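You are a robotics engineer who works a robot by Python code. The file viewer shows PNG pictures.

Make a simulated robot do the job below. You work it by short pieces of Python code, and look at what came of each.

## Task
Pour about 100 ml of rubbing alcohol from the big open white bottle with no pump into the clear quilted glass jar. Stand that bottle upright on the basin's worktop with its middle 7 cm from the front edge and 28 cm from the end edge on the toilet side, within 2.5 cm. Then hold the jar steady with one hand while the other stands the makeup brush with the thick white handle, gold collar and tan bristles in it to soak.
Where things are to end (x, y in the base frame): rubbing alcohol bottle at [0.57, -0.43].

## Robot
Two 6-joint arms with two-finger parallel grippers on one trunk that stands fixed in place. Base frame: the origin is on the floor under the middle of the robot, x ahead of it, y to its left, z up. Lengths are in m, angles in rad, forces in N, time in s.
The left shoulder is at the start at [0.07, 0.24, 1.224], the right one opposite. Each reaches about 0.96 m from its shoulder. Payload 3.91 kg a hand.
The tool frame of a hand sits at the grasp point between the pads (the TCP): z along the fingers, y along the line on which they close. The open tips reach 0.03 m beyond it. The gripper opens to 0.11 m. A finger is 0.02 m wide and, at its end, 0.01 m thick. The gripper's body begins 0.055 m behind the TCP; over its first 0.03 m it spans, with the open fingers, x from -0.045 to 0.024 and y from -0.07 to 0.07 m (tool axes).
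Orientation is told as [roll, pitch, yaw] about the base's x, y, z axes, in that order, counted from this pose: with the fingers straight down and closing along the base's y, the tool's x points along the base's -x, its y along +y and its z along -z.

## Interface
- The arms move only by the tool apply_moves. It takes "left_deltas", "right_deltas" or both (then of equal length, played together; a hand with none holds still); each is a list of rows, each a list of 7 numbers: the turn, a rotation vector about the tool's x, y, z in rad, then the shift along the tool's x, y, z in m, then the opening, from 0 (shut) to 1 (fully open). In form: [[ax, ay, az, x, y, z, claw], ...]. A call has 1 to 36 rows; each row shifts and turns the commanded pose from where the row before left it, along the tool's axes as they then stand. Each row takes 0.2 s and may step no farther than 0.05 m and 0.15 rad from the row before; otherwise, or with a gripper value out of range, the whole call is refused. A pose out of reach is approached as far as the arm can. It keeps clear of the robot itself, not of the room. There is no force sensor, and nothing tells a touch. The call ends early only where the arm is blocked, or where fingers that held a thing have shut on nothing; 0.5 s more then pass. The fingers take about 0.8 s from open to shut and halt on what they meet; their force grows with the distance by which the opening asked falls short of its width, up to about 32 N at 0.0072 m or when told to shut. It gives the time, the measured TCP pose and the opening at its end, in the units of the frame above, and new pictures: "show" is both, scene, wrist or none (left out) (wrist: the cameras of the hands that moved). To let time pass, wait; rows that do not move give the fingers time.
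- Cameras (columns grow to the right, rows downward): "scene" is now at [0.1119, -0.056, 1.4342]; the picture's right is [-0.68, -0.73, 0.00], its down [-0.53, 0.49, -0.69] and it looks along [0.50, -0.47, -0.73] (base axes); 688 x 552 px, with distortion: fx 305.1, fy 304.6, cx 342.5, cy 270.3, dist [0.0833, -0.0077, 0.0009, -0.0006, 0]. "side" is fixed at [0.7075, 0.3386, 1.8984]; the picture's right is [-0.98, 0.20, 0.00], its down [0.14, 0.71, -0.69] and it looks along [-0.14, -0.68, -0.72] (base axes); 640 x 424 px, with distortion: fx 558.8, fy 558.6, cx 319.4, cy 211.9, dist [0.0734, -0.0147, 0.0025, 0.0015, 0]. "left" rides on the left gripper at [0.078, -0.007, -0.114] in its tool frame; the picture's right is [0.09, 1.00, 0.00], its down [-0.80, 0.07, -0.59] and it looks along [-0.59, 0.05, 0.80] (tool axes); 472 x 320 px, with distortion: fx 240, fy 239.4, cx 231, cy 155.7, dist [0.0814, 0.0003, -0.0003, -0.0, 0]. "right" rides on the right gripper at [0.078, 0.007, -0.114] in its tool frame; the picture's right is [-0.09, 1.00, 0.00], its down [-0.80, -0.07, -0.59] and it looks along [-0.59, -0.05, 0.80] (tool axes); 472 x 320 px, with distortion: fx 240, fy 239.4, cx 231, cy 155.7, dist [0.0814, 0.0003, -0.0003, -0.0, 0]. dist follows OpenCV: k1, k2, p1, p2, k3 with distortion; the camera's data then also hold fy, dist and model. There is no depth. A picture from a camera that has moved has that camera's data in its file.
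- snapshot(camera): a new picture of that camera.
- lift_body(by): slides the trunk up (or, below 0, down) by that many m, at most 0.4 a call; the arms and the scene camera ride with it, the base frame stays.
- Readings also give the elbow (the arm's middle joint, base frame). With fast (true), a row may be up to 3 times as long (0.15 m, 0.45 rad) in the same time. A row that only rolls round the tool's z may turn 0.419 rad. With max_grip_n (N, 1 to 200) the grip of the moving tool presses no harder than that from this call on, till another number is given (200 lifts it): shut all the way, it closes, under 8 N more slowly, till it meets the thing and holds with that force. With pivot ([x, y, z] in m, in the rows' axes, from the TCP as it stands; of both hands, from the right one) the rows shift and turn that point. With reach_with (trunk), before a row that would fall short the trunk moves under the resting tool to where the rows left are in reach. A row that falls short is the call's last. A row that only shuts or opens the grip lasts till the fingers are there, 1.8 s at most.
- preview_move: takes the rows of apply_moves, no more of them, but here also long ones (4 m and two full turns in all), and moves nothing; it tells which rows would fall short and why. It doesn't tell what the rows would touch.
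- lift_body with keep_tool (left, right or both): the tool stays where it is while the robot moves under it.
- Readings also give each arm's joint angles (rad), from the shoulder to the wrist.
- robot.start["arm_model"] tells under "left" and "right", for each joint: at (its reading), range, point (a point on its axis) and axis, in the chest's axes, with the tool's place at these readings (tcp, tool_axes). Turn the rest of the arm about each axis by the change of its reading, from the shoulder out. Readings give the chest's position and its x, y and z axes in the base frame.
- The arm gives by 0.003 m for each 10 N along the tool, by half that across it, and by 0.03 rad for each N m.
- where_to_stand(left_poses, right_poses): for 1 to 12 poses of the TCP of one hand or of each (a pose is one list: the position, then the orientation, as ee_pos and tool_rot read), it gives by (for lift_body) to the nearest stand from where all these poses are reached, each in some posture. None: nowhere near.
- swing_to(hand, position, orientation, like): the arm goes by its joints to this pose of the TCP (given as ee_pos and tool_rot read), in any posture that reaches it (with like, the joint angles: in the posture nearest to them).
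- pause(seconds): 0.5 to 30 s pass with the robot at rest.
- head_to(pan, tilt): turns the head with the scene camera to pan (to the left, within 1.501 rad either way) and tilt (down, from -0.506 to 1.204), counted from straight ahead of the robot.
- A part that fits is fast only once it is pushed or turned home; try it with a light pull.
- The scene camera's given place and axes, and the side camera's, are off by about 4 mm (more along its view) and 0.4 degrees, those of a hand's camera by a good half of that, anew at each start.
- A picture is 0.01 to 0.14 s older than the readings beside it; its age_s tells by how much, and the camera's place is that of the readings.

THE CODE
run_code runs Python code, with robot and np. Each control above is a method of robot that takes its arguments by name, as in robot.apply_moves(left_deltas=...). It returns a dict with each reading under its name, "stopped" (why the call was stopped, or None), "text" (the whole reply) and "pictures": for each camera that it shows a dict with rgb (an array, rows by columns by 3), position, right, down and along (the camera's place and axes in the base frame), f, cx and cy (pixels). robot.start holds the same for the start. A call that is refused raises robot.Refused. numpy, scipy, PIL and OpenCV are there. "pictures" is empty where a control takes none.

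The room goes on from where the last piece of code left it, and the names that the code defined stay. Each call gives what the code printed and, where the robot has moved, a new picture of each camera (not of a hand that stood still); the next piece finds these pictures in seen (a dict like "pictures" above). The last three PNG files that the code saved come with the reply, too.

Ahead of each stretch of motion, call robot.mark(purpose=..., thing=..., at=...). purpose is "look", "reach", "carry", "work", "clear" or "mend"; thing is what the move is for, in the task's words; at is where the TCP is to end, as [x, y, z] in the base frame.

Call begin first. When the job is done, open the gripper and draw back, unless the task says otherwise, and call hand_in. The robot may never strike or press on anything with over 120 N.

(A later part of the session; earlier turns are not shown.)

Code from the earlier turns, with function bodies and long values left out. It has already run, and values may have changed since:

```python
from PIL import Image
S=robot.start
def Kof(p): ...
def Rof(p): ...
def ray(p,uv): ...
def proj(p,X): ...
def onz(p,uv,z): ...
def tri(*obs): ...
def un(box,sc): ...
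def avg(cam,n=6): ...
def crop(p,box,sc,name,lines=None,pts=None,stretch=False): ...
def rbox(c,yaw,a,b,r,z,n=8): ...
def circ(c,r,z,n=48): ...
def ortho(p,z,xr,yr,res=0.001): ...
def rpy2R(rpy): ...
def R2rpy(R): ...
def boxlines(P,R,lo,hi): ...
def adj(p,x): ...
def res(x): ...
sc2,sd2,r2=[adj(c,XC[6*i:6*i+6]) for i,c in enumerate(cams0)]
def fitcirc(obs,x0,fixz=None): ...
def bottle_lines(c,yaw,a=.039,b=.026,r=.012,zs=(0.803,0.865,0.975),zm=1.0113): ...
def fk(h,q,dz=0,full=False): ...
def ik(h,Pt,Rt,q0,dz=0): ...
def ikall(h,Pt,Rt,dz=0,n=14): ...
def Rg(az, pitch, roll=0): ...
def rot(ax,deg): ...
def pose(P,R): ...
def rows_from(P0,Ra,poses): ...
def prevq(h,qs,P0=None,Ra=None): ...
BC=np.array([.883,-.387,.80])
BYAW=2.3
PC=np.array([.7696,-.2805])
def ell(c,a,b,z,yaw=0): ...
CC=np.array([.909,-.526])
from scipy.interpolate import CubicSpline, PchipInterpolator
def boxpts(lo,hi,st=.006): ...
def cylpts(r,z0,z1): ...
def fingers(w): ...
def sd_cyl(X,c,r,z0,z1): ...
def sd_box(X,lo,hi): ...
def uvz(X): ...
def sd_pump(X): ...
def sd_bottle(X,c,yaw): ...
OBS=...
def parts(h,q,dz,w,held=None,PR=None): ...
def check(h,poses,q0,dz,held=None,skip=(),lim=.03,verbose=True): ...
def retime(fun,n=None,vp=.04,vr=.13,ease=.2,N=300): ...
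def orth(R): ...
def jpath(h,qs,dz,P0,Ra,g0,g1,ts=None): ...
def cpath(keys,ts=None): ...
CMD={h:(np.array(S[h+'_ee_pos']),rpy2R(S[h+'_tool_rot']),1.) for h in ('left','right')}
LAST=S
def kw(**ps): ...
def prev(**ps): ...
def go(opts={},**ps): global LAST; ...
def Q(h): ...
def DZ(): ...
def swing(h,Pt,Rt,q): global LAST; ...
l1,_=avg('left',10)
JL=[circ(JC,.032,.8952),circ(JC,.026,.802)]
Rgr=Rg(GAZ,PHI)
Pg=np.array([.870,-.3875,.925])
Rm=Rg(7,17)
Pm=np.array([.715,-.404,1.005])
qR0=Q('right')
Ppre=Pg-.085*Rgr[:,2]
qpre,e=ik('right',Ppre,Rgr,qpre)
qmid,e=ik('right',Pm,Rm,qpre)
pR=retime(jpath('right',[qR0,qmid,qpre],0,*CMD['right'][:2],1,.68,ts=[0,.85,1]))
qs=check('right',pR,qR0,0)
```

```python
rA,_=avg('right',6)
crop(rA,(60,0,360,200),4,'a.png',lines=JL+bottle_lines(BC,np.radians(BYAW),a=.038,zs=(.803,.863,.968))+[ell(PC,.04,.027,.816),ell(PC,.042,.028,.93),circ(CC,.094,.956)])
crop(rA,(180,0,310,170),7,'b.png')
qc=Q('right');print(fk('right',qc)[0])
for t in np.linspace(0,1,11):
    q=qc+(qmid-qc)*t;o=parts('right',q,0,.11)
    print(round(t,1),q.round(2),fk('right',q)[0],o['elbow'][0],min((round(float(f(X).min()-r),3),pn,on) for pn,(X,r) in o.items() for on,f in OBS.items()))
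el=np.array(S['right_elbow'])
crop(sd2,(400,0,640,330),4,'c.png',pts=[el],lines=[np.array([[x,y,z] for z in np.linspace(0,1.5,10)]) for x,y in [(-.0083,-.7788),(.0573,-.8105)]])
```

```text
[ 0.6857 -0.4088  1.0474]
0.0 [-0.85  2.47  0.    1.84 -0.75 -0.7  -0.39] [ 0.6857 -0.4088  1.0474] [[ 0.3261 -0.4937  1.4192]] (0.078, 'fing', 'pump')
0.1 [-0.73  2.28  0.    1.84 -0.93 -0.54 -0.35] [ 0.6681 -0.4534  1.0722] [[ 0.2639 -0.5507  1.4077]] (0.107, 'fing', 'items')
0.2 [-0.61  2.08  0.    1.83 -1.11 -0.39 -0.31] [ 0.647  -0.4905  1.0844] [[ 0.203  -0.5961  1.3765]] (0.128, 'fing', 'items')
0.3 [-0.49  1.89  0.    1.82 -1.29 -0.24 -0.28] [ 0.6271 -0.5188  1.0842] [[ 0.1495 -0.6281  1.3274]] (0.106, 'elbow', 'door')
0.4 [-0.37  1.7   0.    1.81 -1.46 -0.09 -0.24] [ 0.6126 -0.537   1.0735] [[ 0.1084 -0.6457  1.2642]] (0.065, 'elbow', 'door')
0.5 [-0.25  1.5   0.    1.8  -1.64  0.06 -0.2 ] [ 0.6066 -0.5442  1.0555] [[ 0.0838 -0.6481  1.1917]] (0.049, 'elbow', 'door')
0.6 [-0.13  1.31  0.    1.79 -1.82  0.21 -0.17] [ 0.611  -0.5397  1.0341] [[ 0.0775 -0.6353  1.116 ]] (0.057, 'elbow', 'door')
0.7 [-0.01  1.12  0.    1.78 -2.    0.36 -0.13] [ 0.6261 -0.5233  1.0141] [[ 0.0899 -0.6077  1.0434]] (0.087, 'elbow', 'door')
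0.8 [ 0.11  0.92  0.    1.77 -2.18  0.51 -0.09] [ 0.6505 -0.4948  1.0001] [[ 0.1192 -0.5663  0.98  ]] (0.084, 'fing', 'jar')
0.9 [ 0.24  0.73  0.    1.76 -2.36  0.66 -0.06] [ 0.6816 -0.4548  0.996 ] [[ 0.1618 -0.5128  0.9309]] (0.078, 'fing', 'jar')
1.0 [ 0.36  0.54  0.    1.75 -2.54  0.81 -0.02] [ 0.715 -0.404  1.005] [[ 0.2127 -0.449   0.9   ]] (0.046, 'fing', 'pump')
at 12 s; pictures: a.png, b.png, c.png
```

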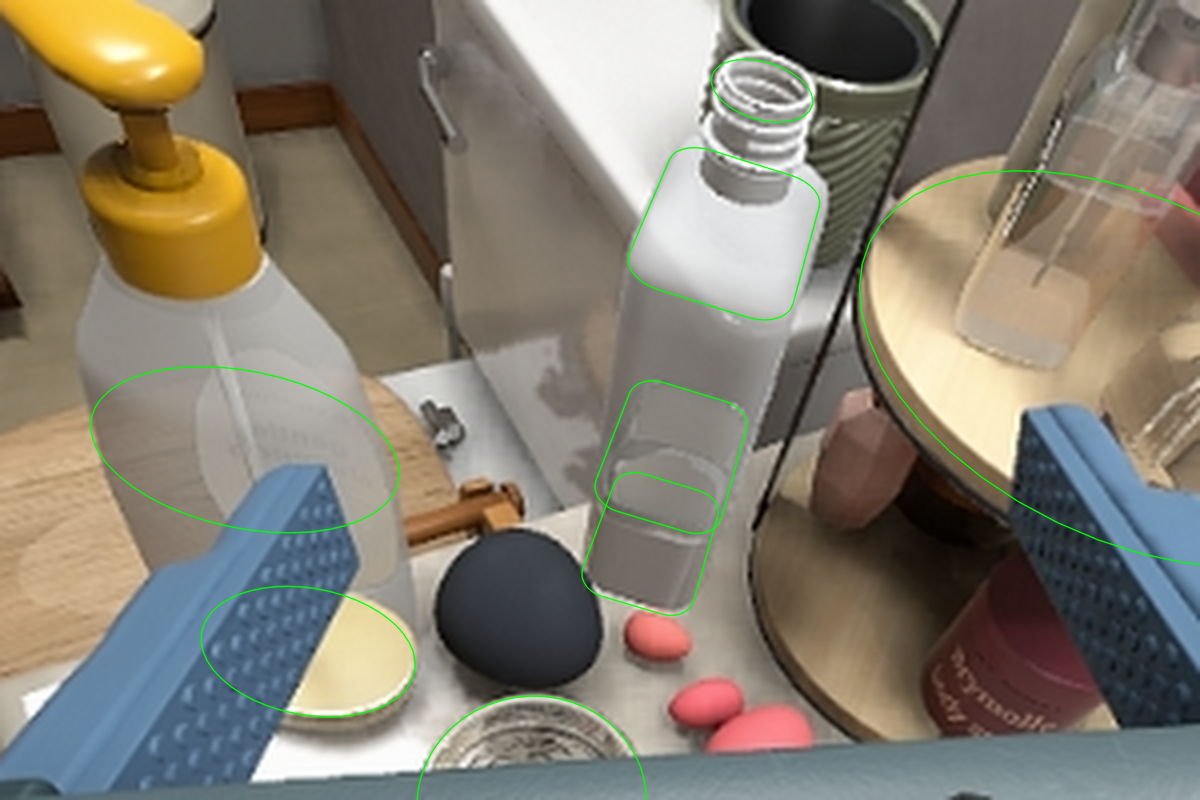

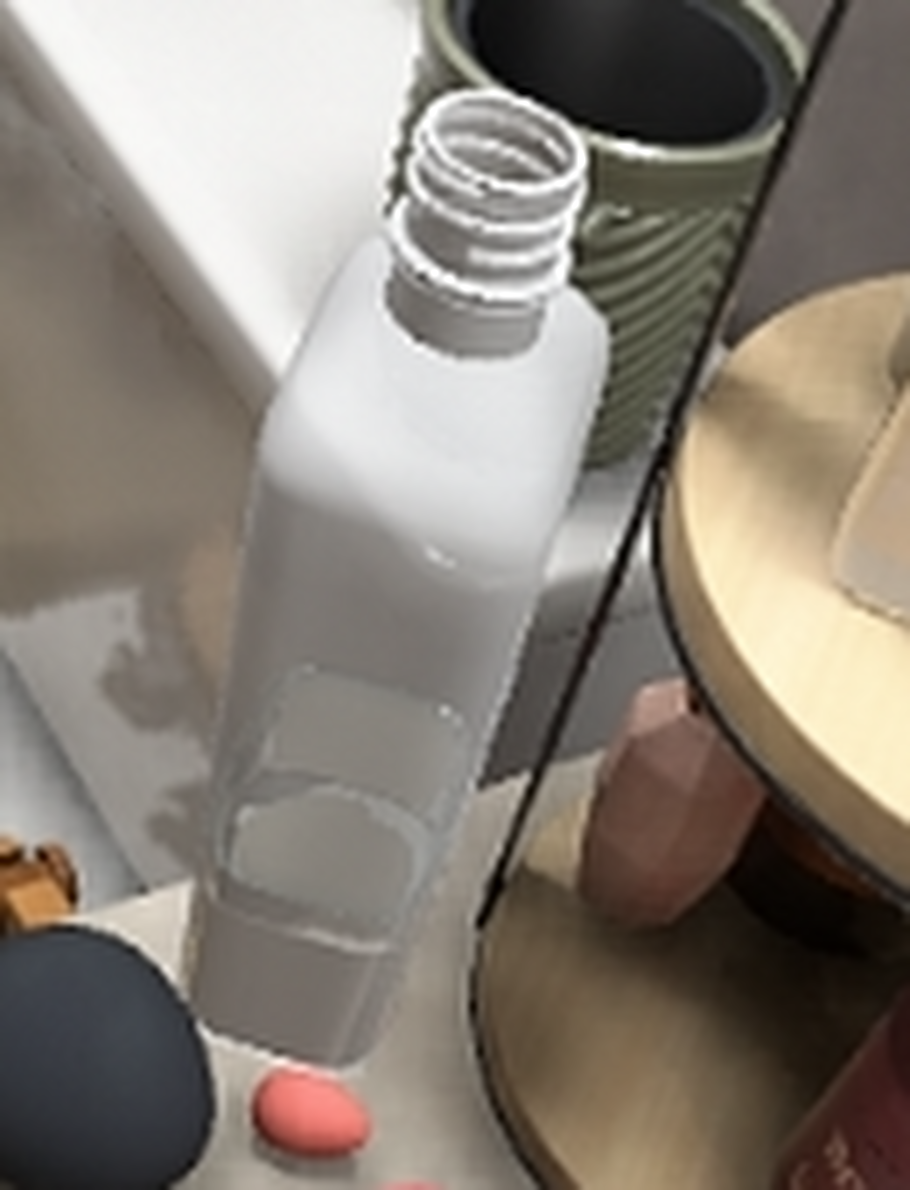

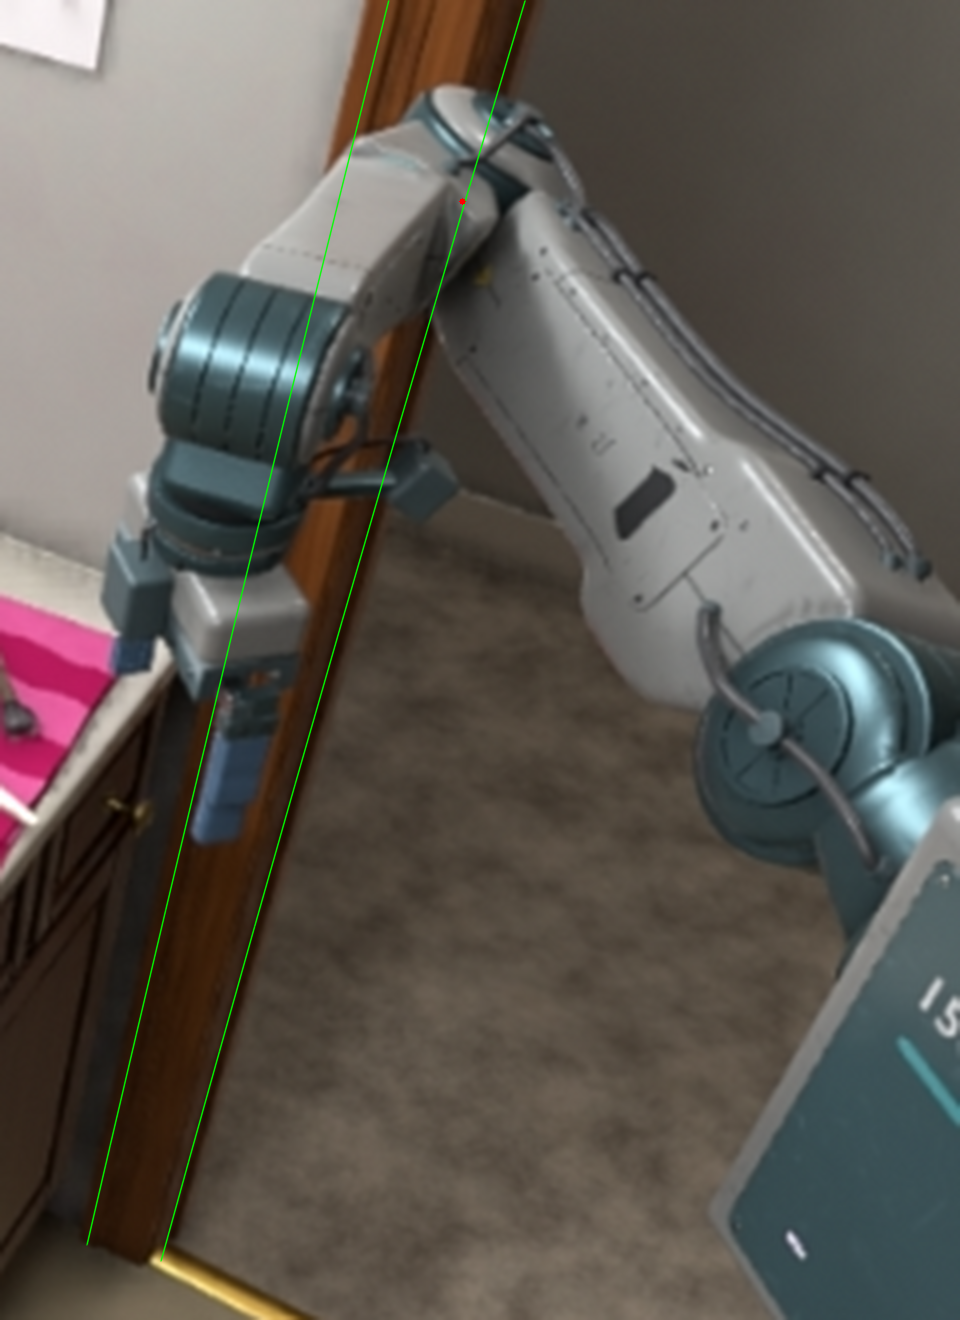

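```python
def cross_path(delta,qe=1.85,n1=10,n2=16):
    qx=np.array([-.3,np.pi/2,0,qe,-1.55,.35,-.25]);q1=qc.copy()
    out=[]
    P0,Ra,_=CMD['right'];Pf,Rf=fk('right',qc);dP=P0-Pf
    qs=[qc+(qx-qc)*t for t in np.linspace(0,1,n1+1)[1:]]+[qx+(qmid-qx)*t for t in np.linspace(0,1,n2+1)[1:]]
    for i,q in enumerate(qs):
        Pp,Rr=fk('right',q);w=np.exp(-((q[1]-np.pi/2)/.25)**2)
        out.append((Pp+dP*max(0,1-(i+1)/n1)+[0,-delta*w,0],orth(Rr),1.))
    return out
for delta in (0,.002,.004,.006,.008,.012,.02):
    print(delta,end=' ');prev(right=cross_path(delta))
```

```text
0 preview: every row is in reach
0.002 preview: every row is in reach
0.004 preview: every row is in reach
0.006 preview: every row is in reach
0.008 preview: every row is in reach
0.012 preview: right hand would fall short: row 10 (row 10: the arm can't take that pose from this posture; short by 0.007 m and 0.017 rad; another posture of the arm reaches the last pose; with reach_with the robot looks for a place from which the rows are in reach)
0.02 preview: right hand would fall short: row 10 (row 10: the arm can't take that pose from this posture; short by 0.015 m and 0.035 rad; another posture of the arm reaches the last pose; with reach_with the robot looks for a place from which the rows are in reach)
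at 12 s; pictures: scene, side
```

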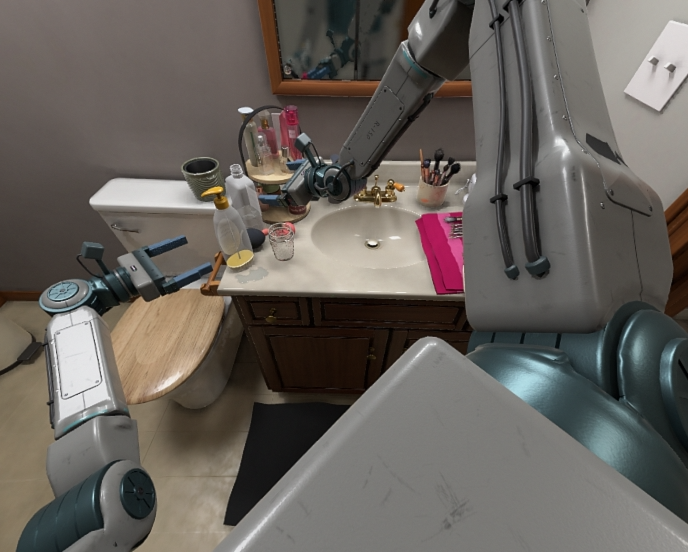

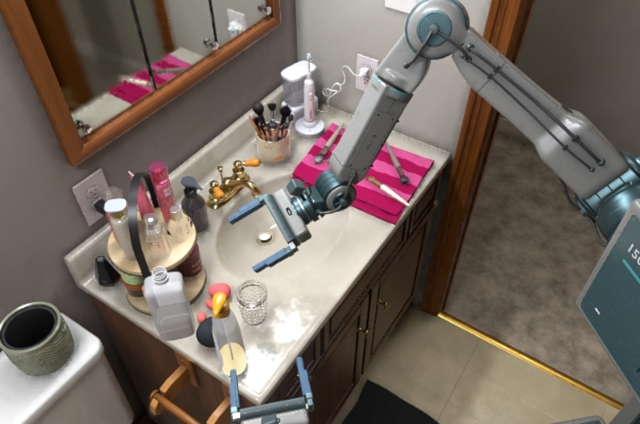

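```python
tail=retime(cpath([(Pm,Rm,1),(Ppre,Rgr,1),(Pg,Rgr,1)]),n=7)
for delta in (-.002,0,.002,.004,.006,.008,.010):
    print(delta,end=' ');prev(right=cross_path(delta)+tail)
```

```text
-0.002 preview: every row is in reach
0 preview: every row is in reach
0.002 preview: every row is in reach
0.004 preview: every row is in reach
0.006 preview: every row is in reach
0.008 preview: every row is in reach
0.01 preview: every row is in reach
at 12 s; pictures: scene, side
```

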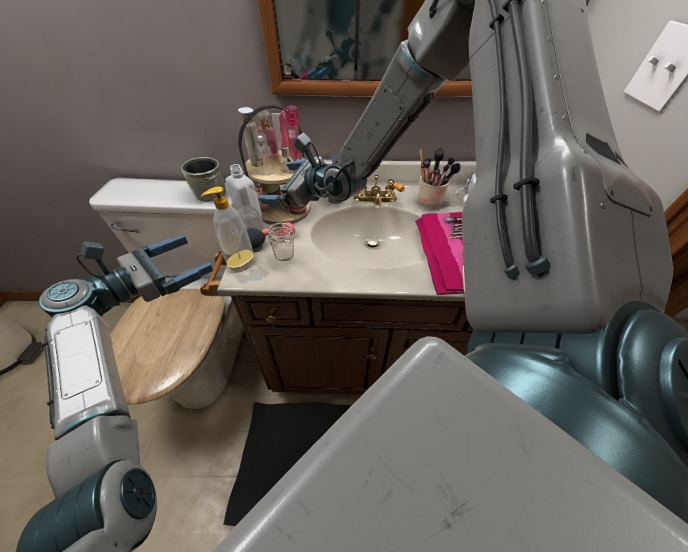

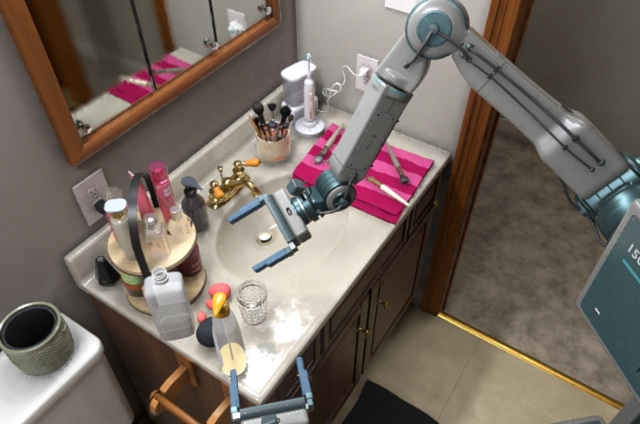

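```python
p=cross_path(.004,n1=12,n2=16)
p=[(a,b,1-.32*(i+1)/len(p)) for i,(a,b,g) in enumerate(p)]
rw=np.array(kw(right=p)['right_deltas']);print(np.linalg.norm(rw[:,:3],axis=1).max(),np.linalg.norm(rw[:,3:6],axis=1).max())
t=robot.preview_move(**kw(right=p+tail))['text'];print(t)
if t.startswith('every'):
    robot.mark(purpose='reach',thing='rubbing alcohol bottle',at=Pg.tolist())
    r=go(right=p)
```

```text
0.032019842420251556 0.022653959204931077
every row is in reach
t 17.9 stopped None chest [0.004, -0.0018, 1.2236]
  right [0.714, -0.4042, 1.0056] err [-0.001  -0.0002  0.0006] [-0.0012 -0.0021 -0.0024] open 0.076 [0.353, 0.538, 0.0, 1.765, -2.545, 0.808, -0.014]
at 18 s; pictures: scene, right, side
```

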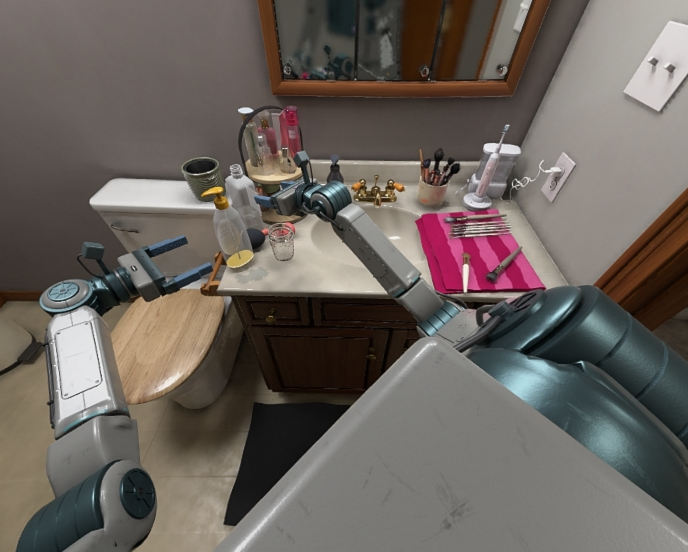

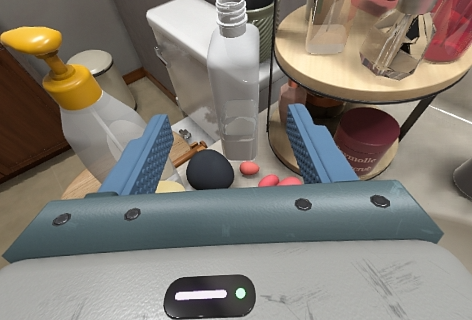

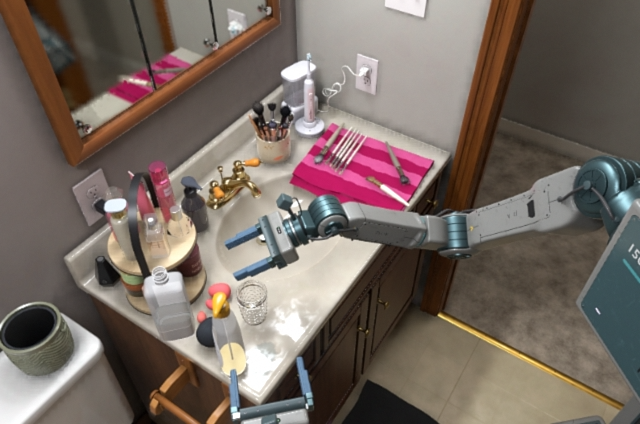

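```python
rB,_=avg('right',6);sc3,_=avg('scene',4);sd3,_=avg('side',6)
BL=bottle_lines(BC,np.radians(BYAW),a=.038,zs=(.803,.863,.968))
crop(rB,(60,0,360,200),4,'a.png',lines=BL+[ell(PC,.042,.028,.93),ell(PC,.035,.025,.955),circ(CC,.094,.956)])
crop(rB,(190,0,300,170),7,'b.png')
Pg=np.array([.872,-.3875,.925]);Rgr=Rg(3.5,19)
p=retime(cpath([CMD['right'],(Pg-.07*Rgr[:,2]+[0,0,.006],Rgr,.66),(Pg,Rgr,.66)]),vp=.02,ease=.3)
check('right',p,Q('right'),0);prev(right=p)
```

```text
right 13 rows; qmin [ 0.36  0.27  0.    1.07 -2.65  0.57 -0.35] qmax [ 0.7   0.53  0.    1.74 -2.54  0.81 -0.02] end [ 0.7   0.27  0.    1.07 -2.59  0.57 -0.35]
  near: {('body', 'pump'): (0.011, 10), ('body', 'shelf'): (0.016, 12), ('body', 'items'): (0.023, 12), ('body', 'bottle'): (0.017, 12), ('box', 'jar'): (0.023, 10), ('fing', 'pump'): (0.023, 8), ('fing', 'shelf'): (0.004, 9), ('fing', 'items'): (0.005, 12), ('fing', 'post'): (0.01, 12), ('fing', 'bottle'): (0.01, 12), ('wrist', 'jar'): (0.028, 12)}
preview: every row is in reach
at 18 s; pictures: scene, side, a.png, b.png
```

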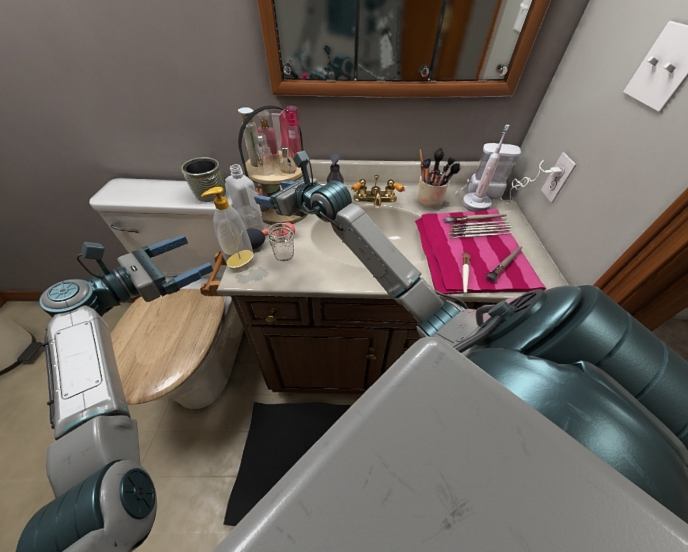

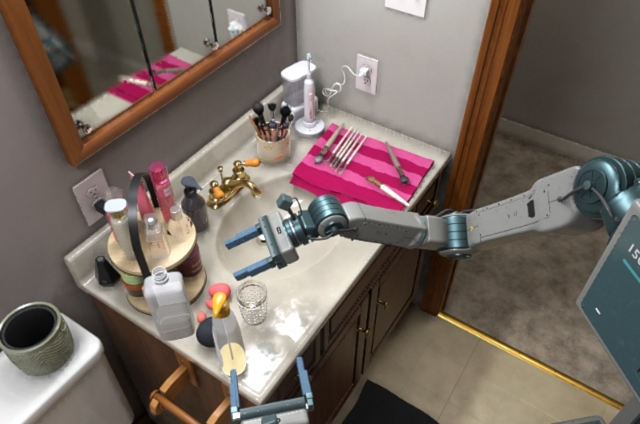

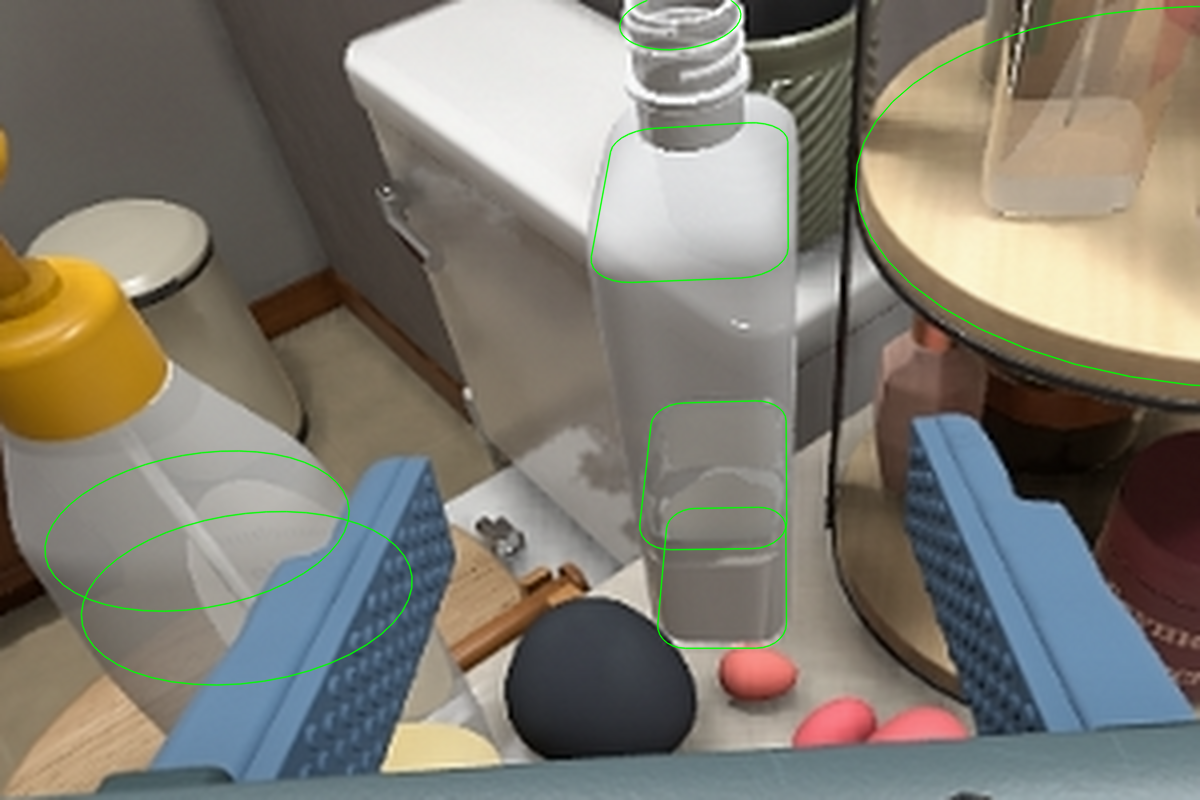

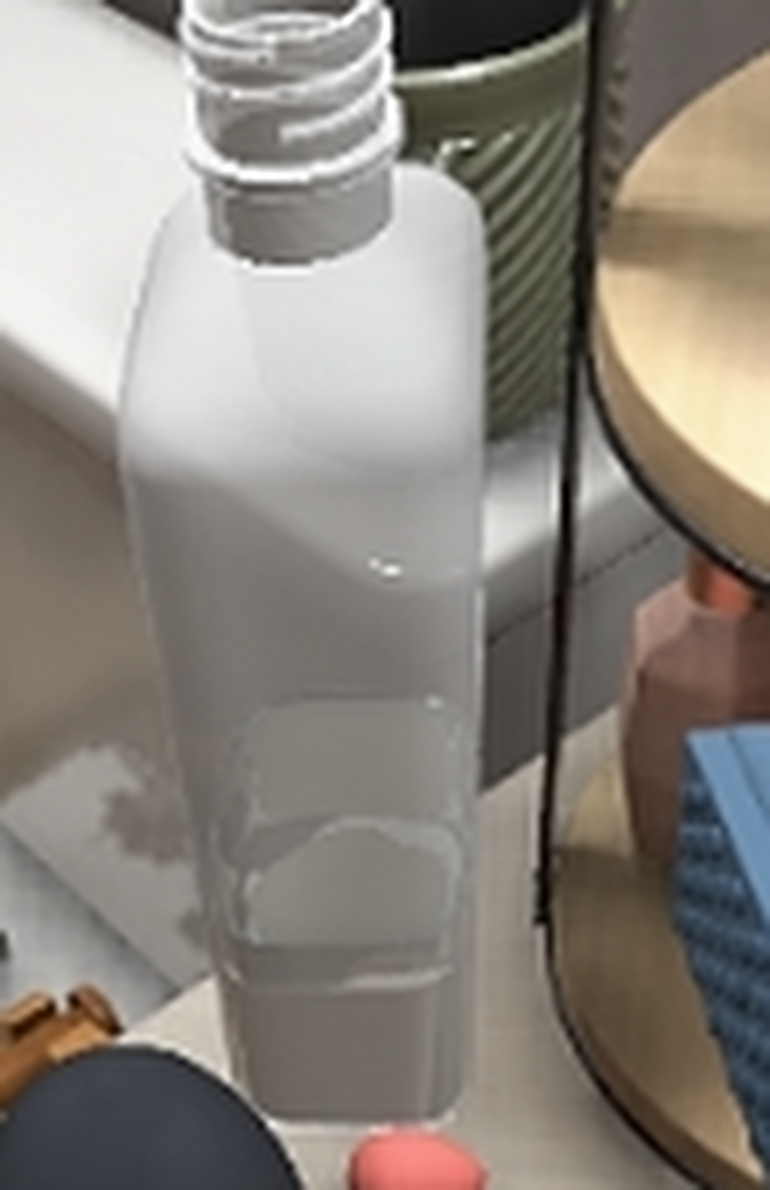

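```python
OBS['shelf']=lambda X:np.minimum(sd_cyl(X,CC,.095,.939,.958),sd_cyl(X,CC,.096,.8,.816))
Pg=np.array([.872,-.3878,.922]);Rgr=Rg(3,19)
p=retime(cpath([CMD['right'],(np.array([.80,-.3905,.947]),Rgr,.635),(Pg,Rgr,.635)]),vp=.02,ease=.3)
check('right',p,Q('right'),0)
r=go(right=p)
```

```text
right 13 rows; qmin [ 0.36  0.27  0.    1.06 -2.67  0.56 -0.34] qmax [ 0.69  0.53  0.    1.74 -2.54  0.8  -0.02] end [ 0.69  0.27  0.    1.06 -2.6   0.56 -0.34]
  near: {('body', 'pump'): (0.009, 8), ('body', 'shelf'): (0.015, 12), ('body', 'items'): (0.024, 12), ('body', 'bottle'): (0.017, 12), ('box', 'jar'): (0.017, 8), ('flange', 'jar'): (0.027, 10), ('fing', 'pump'): (0.021, 8), ('fing', 'shelf'): (0.003, 11), ('fing', 'items'): (0.007, 12), ('fing', 'post'): (0.01, 12), ('fing', 'bottle'): (0.008, 8), ('wrist', 'jar'): (0.025, 12), ('fore', 'jar'): (0.029, 12)}
t 21.0 stopped None chest [0.0049, -0.0012, 1.2235]
  right [0.8725, -0.3865, 0.9223] err [0.0005 0.0013 0.0003] [-0.0007  0.0001  0.0023] open 0.0699 [0.688, 0.264, 0.0, 1.084, -2.611, 0.567, -0.335]
at 21 s; pictures: scene, right, side
```

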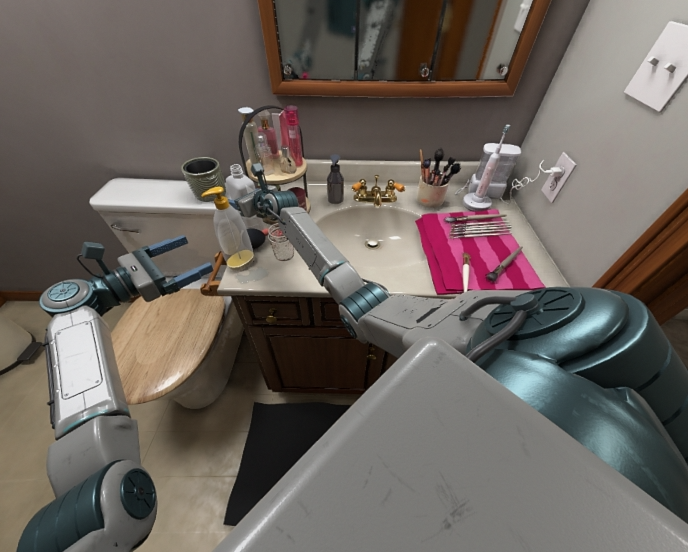

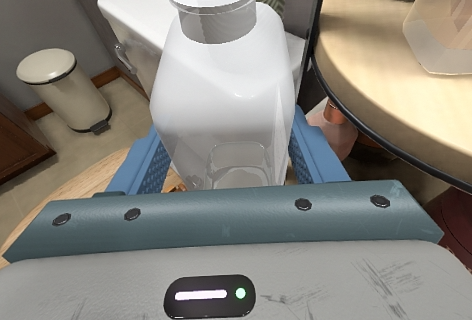

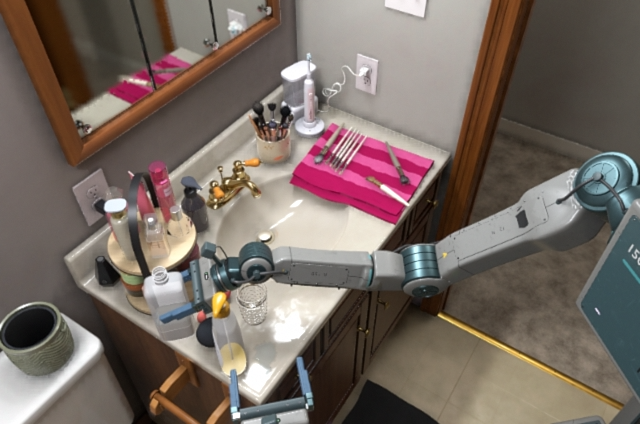

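```python
rC0=seen['right']
r=go(opts=dict(max_grip_n=25),right=[(Pg,Rgr,0.)])
rC,_=avg('right',4);sd4,_=avg('side',4);l2,_=avg('left',4)
PgM=np.array(r['right_ee_pos']);RgM=rpy2R(r['right_tool_rot'])
crop(rC,(100,0,380,200),4,'a.png',lines=bottle_lines(BC,np.radians(3),a=.039,b=.0275,zs=(.803,.863,.962))+[circ(BC,.0135,.983)])
```

```text
t 22.1 stopped None chest [0.0048, -0.0013, 1.2235]
  right [0.8727, -0.3869, 0.9223] err [0.0007 0.0009 0.0003] [ 0.0007 -0.0008  0.0031] open 0.0555 [0.688, 0.265, 0.0, 1.082, -2.611, 0.569, -0.333]
at 22 s; pictures: scene, right, side, a.png
```

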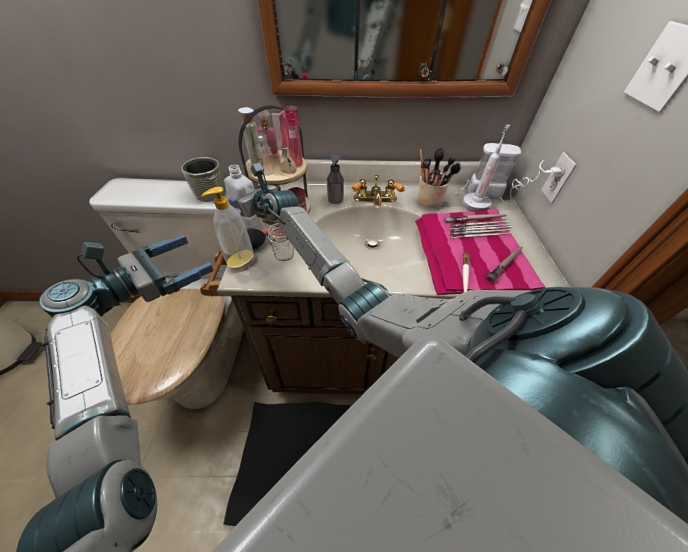

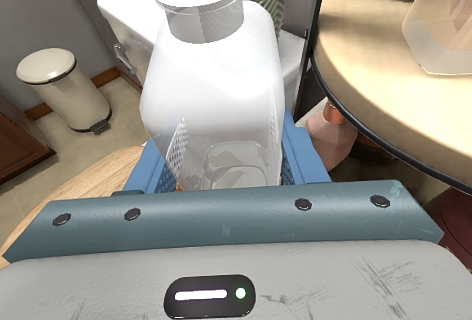

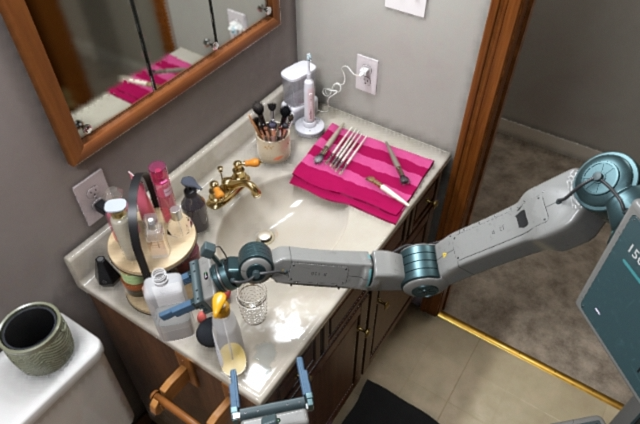

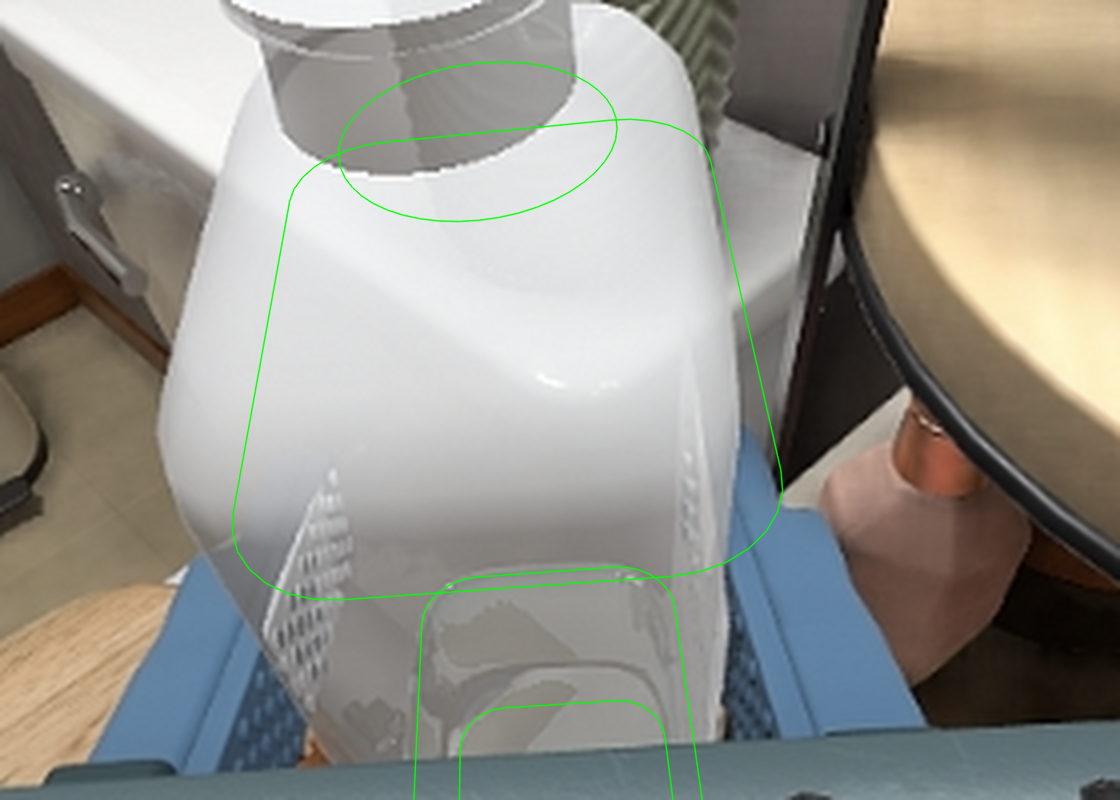

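```python
w=.0555
FL=boxlines(PgM,RgM,(-.01,w/2,-.055),(.01,w/2+.01,.03))+boxlines(PgM,RgM,(-.01,-w/2-.01,-.055),(.01,-w/2,.03))
BCh=np.array([.8845,-.3862,.8])
BL=bottle_lines(BCh,np.radians(3.2),a=.04,b=.0285,r=.013,zs=(.803,.863,.965),zm=1.014)+[circ(BCh,.0142,.987)]
crop(rC,(100,0,380,200),4,'a.png',lines=FL+BL)
a=crop(sd3,(130,255,220,350),6,None);b=crop(sd4,(130,255,220,350),6,None);Image.fromarray(np.hstack([a,b])).save('b.png')
a=crop(l1,(20,0,150,150),4,None,lines=BL);b=crop(l2,(20,0,150,150),4,None,lines=BL);Image.fromarray(np.hstack([a,b])).save('c.png')
```

```text
at 22 s; pictures: a.png, b.png, c.png
```

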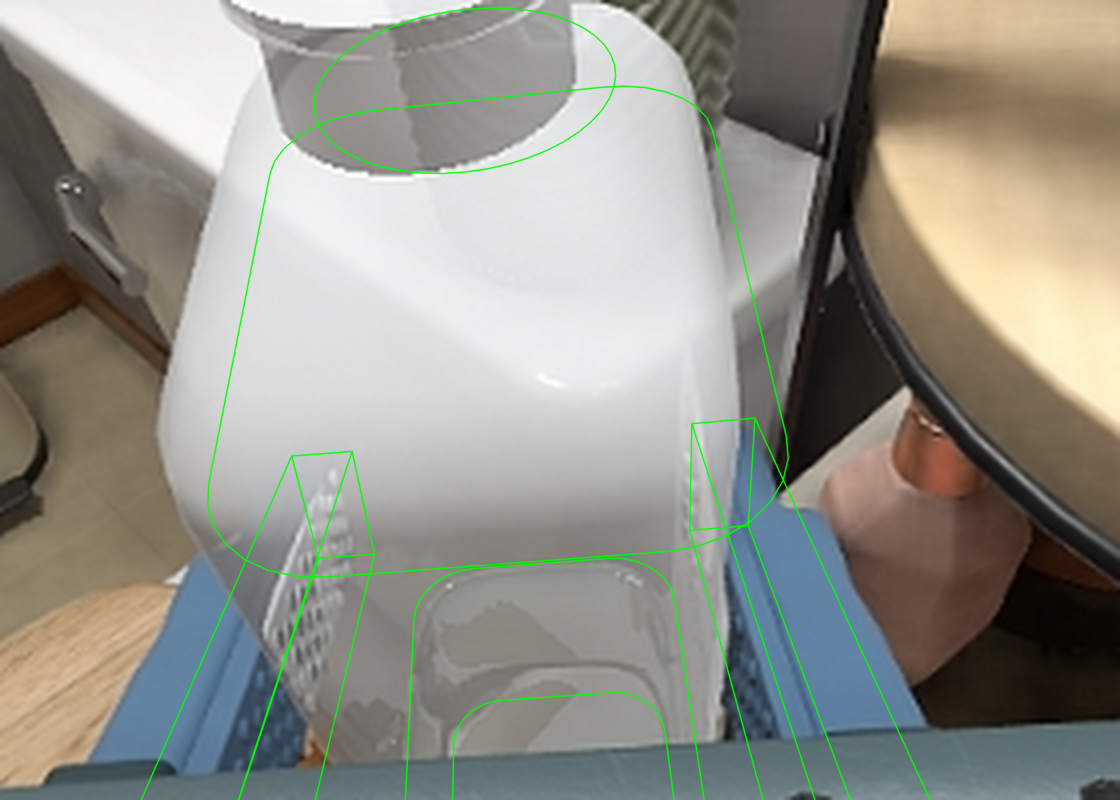

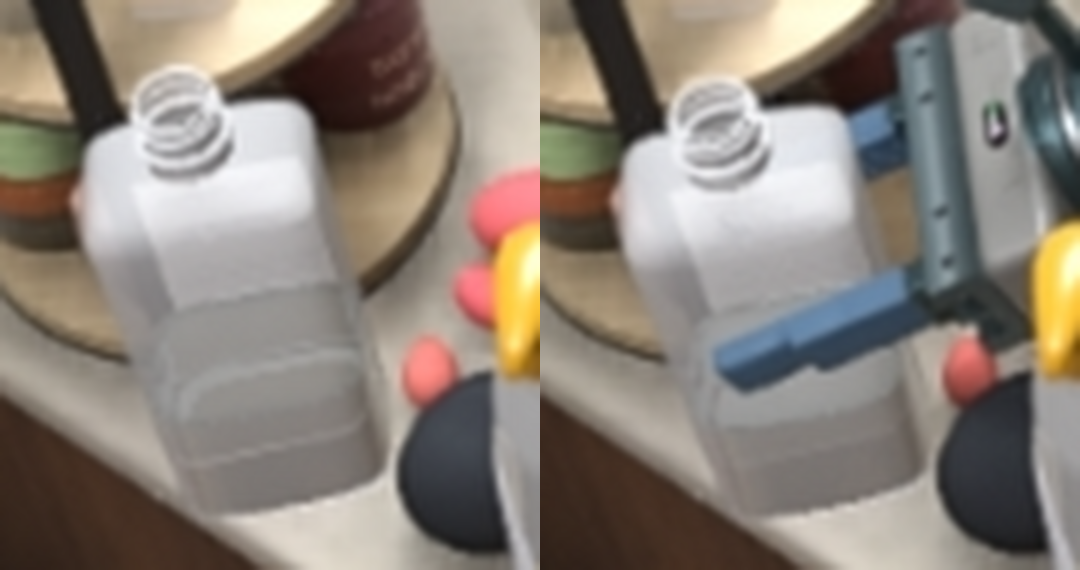

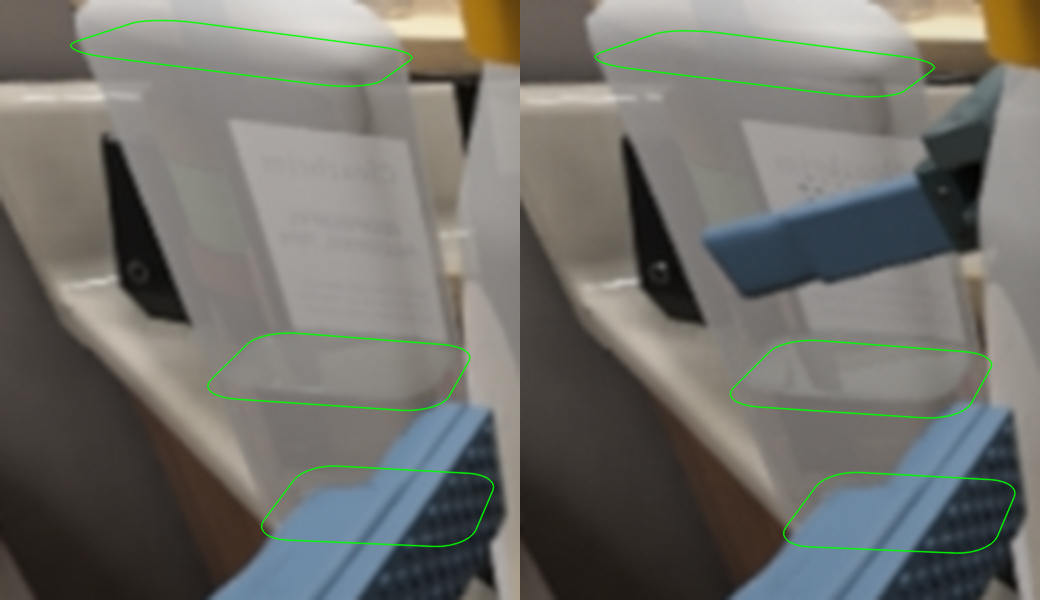

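```python
JC=np.array([.7115,-.389]);ZJ=.898
OBS['jar']=lambda X:sd_cyl(X,JC,.035,.8,.899)
R_tb=Rgr.T@rot([0,0,1],3);m_t=RgM.T@(np.array([.8845,-.3862,1.014])-PgM);m_t[1]=0;print(m_t)
HB=.214
def bprof(z,a,b,r,rn):
    if z<=.162: return a,b,r
    if z>=.187: return rn,rn,rn
    t=np.sqrt(max(0,1-((z-.162)/.025)**2));return rn+(a-rn)*t,rn+(b-rn)*t,min(rn+(r-rn)*t,rn+(b-rn)*t)
BP=np.vstack([rbox([0,0],0,*bprof(z,.04,.029,.013,.016),z,5) for z in np.r_[np.arange(0,.162,.008),np.arange(.162,.215,.003)]]+[boxpts((-.027,-.029,0),(.027,.029,.16),.009),boxpts((-.04,-.016,0),(.04,.016,.16),.009)])
heldB=(BP-[0,0,HB])@R_tb.T+m_t
def bpose(m,psi,th):
    Rb=rot([0,0,1],psi)@rot([1,0,0],th);Rt=Rb@R_tb.T;return np.array(m)-Rt@m_t,Rt,0.
Pl,Rl=CMD['left'][:2]
OBS['lefthand']=lambda X:sd_box((X-Pl)@Rl,(-.045,-.072,-.25),(.03,.072,.03))
def bpath(keys,ts):
    sp=PchipInterpolator(ts,np.array(keys,float));return lambda s:(lambda k:bpose(k[:3],k[3],k[4]))(sp(s))
m0=Pg+Rgr@m_t
keys=[[*m0,3,0],[.881,-.385,1.07,3,0],[.815,-.392,1.128,12,0],[.73,-.402,1.13,35,10],[.704,-.382,1.03,45,40],[.705,-.382,.958,45,72]]
pc=retime(bpath(keys,[0,.15,.33,.55,.8,1]),vp=.02,vr=.09,ease=.15)
chk=lambda p,**k:check('right',[(a,b,.505) for a,b,g in p],Q('right'),DZ(),held=heldB,**k)
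chk(pc[2:],skip=('bottle',));prev(right=pc)
pp_=[bpose([.707,-.384,.939],45,t) for t in (80,85,90,95,100)];chk(pp_,skip=('bottle',))
g=np.stack(np.meshgrid(np.arange(-.0395,.04,.001),np.arange(-.02975,.03,.0005),np.arange(.0045,.214,.001),indexing='ij'),-1).reshape(-1,3)
zs=np.unique(g[:,2]);pr=np.array([bprof(z,.0385,.027,.012,.0125) for z in zs]);abr=np.stack([np.interp(g[:,2],zs,pr[:,i]) for i in range(3)],1)
d=np.linalg.norm(np.maximum(np.abs(g[:,:2])-(abr[:,:2]-abr[:,2:]),0),axis=1)-abr[:,2];VG=g[d<0]
print('cap',len(VG)*.0005,'now',(VG[:,2]<.063).sum()*.0005)
def Vkeep(th):
    up=rot([1,0,0],th)[2];return ((VG-[0,-.0125,HB])@up<0).sum()*.0005
print({t:round(Vkeep(t)) for t in (70,80,85,87,88,89,90,91,92,93,94,96,100)})
```

```text
[ 0.0906  0.     -0.0186]
right 28 rows; qmin [ 0.31  0.27  0.    1.1  -2.67  0.6  -0.53] qmax [ 0.72  0.67  0.    1.55 -1.2   1.21 -0.06] end [ 0.31  0.57  0.    1.43 -1.2   1.21 -0.06]
  near: {('body', 'jar'): (0.027, 22), ('body', 'pump'): (0.014, 0), ('body', 'shelf'): (0.021, 0), ('body', 'items'): (0.025, 0), ('fing', 'jar'): (0.021, 21), ('fing', 'shelf'): (0.005, 0), ('fing', 'items'): (0.015, 0), ('fing', 'post'): (0.014, 0), ('held', 'top'): (0.017, 0), ('held', 'jar'): (-0.003, 14), ('held', 'pump'): (0.022, 10), ('held', 'shelf'): (0.017, 0), ('held', 'items'): (0.027, 0), ('held', 'post'): (0.015, 0), ('held', 'sponge'): (-0.001, 1)}
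preview: every row is in reach
right 5 rows; qmin [ 0.31  0.55  0.    1.39 -1.16  1.19  0.01] qmax [ 0.31  0.56  0.    1.41 -1.04  1.22  0.33] end [ 0.31  0.56  0.    1.41 -1.04  1.19  0.33]
  near: {('held', 'jar'): (0.011, 0)}
cap 722.878 now 236.118
{70: 635, 80: 474, 85: 328, 87: 270, 88: 242, 89: 213, 90: 184, 91: 156, 92: 127, 93: 99, 94: 71, 96: 38, 100: 12}
at 22 s; pictures: scene, side
```

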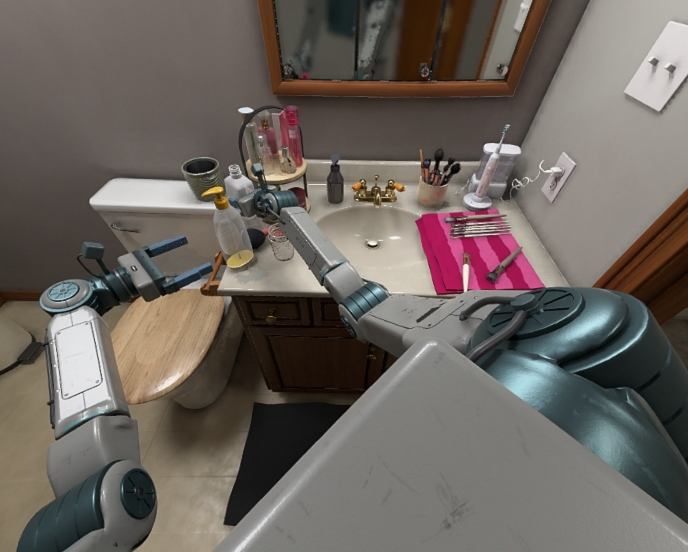

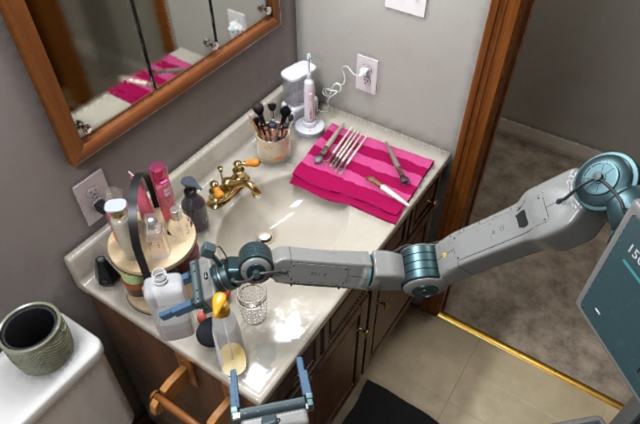

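```python
keys=[[*m0,3,0],[m0[0]-.001,m0[1]+.003,m0[2]+.016,3.3,0],[.881,-.385,1.075,4,0],[.815,-.394,1.132,12,0],[.725,-.40,1.136,35,8],[.70,-.38,1.10,44,25],[.70,-.378,1.035,45,45],[.705,-.382,.960,45,72]]
pc=retime(bpath(keys,[0,.04,.15,.32,.53,.66,.8,1]),vp=.02,vr=.09,ease=.15)
chk(pc[1:],skip=('bottle','sponge'))
t=robot.preview_move(**kw(right=pc))['text'];print(t)
dmin=min(OBS['jar'](heldB@b.T+a).min() for a,b,g_ in pc);print(dmin)
if t.startswith('every') and dmin>.014:
    robot.mark(purpose='carry',thing='rubbing alcohol bottle',at=pc[-1][0].tolist())
    r=go(right=pc)
```

```text
right 30 rows; qmin [ 0.31  0.27  0.    1.08 -2.64  0.58 -0.54] qmax [ 0.73  0.69  0.    1.58 -1.2   1.21 -0.06] end [ 0.31  0.57  0.    1.43 -1.2   1.21 -0.06]
  near: {('body', 'jar'): (0.029, 25), ('body', 'pump'): (0.011, 0), ('body', 'shelf'): (0.018, 0), ('body', 'items'): (0.025, 0), ('box', 'jar'): (0.025, 0), ('fing', 'shelf'): (0.006, 0), ('fing', 'items'): (0.016, 0), ('fing', 'post'): (0.014, 0), ('held', 'top'): (0.006, 0), ('held', 'jar'): (0.012, 15), ('held', 'pump'): (0.024, 12), ('held', 'shelf'): (0.017, 0), ('held', 'items'): (0.028, 0), ('held', 'post'): (0.016, 0)}
every row is in reach
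0.012382554609908558
at 22 s; pictures: scene, side
```

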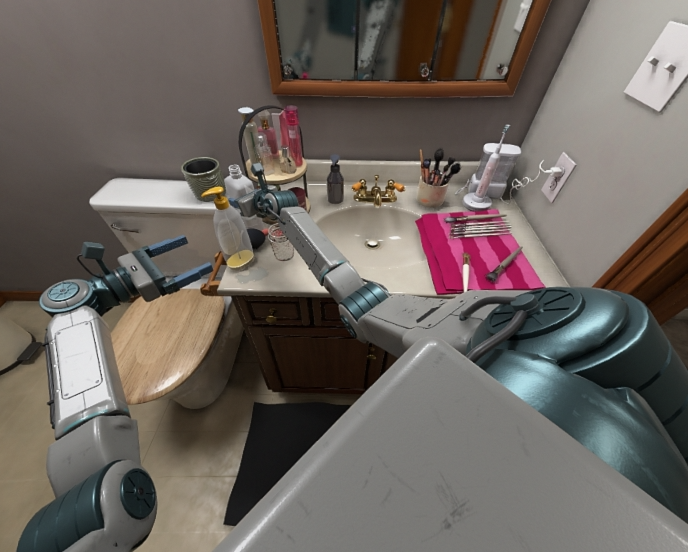

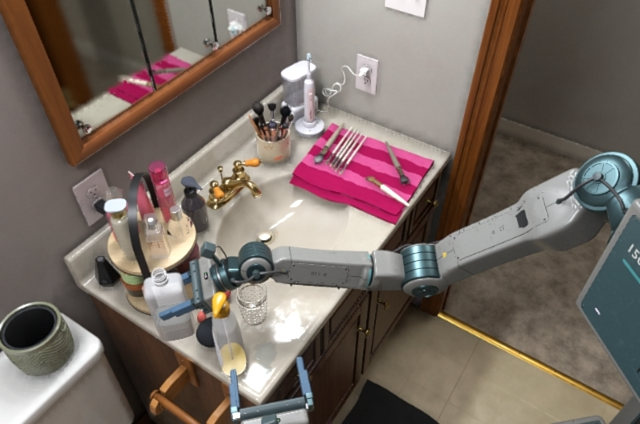

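```python
keys=[[*m0,3,0],[m0[0]-.001,m0[1]+.003,m0[2]+.016,3.3,0],[.881,-.385,1.078,4,0],[.815,-.394,1.14,12,0],[.725,-.40,1.146,35,8],[.70,-.38,1.112,44,25],[.70,-.378,1.042,45,45],[.706,-.383,.968,45,70]]
pc=retime(bpath(keys,[0,.04,.15,.32,.53,.66,.8,1]),vp=.02,vr=.085,ease=.18)
chk(pc[1:],skip=('bottle','sponge'))
t=robot.preview_move(**kw(right=pc))['text'];print(t)
dmin=min(OBS['jar'](heldB@b.T+a).min() for a,b,g_ in pc);print(dmin)
if t.startswith('every') and dmin>.014:
    robot.mark(purpose='carry',thing='rubbing alcohol bottle',at=pc[-1][0].tolist())
    r=go(right=pc)
```

```text
right 32 rows; qmin [ 0.31  0.27  0.    1.08 -2.64  0.57 -0.52] qmax [ 0.73  0.69  0.    1.6  -1.22  1.21 -0.07] end [ 0.31  0.57  0.    1.44 -1.22  1.21 -0.07]
  near: {('body', 'jar'): (0.029, 28), ('body', 'pump'): (0.01, 0), ('body', 'shelf'): (0.017, 0), ('body', 'items'): (0.025, 0), ('box', 'jar'): (0.024, 0), ('fing', 'shelf'): (0.006, 0), ('fing', 'items'): (0.015, 0), ('fing', 'post'): (0.014, 0), ('wrist', 'jar'): (0.029, 0), ('held', 'top'): (0.004, 0), ('held', 'jar'): (0.02, 17), ('held', 'pump'): (0.025, 13), ('held', 'shelf'): (0.017, 0), ('held', 'items'): (0.028, 0), ('held', 'post'): (0.016, 0)}
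every row is in reach
0.01965479491760685
t 29.3 stopped None chest [0.0045, -0.0018, 1.2235]
  right [0.6371, -0.331, 0.9383] err [ 0.0004 -0.0005  0.0017] [ 0.0015  0.0029 -0.0014] open 0.0552 [0.307, 0.576, 0.0, 1.457, -1.22, 1.197, -0.058]
at 29 s; pictures: scene, right, side
```

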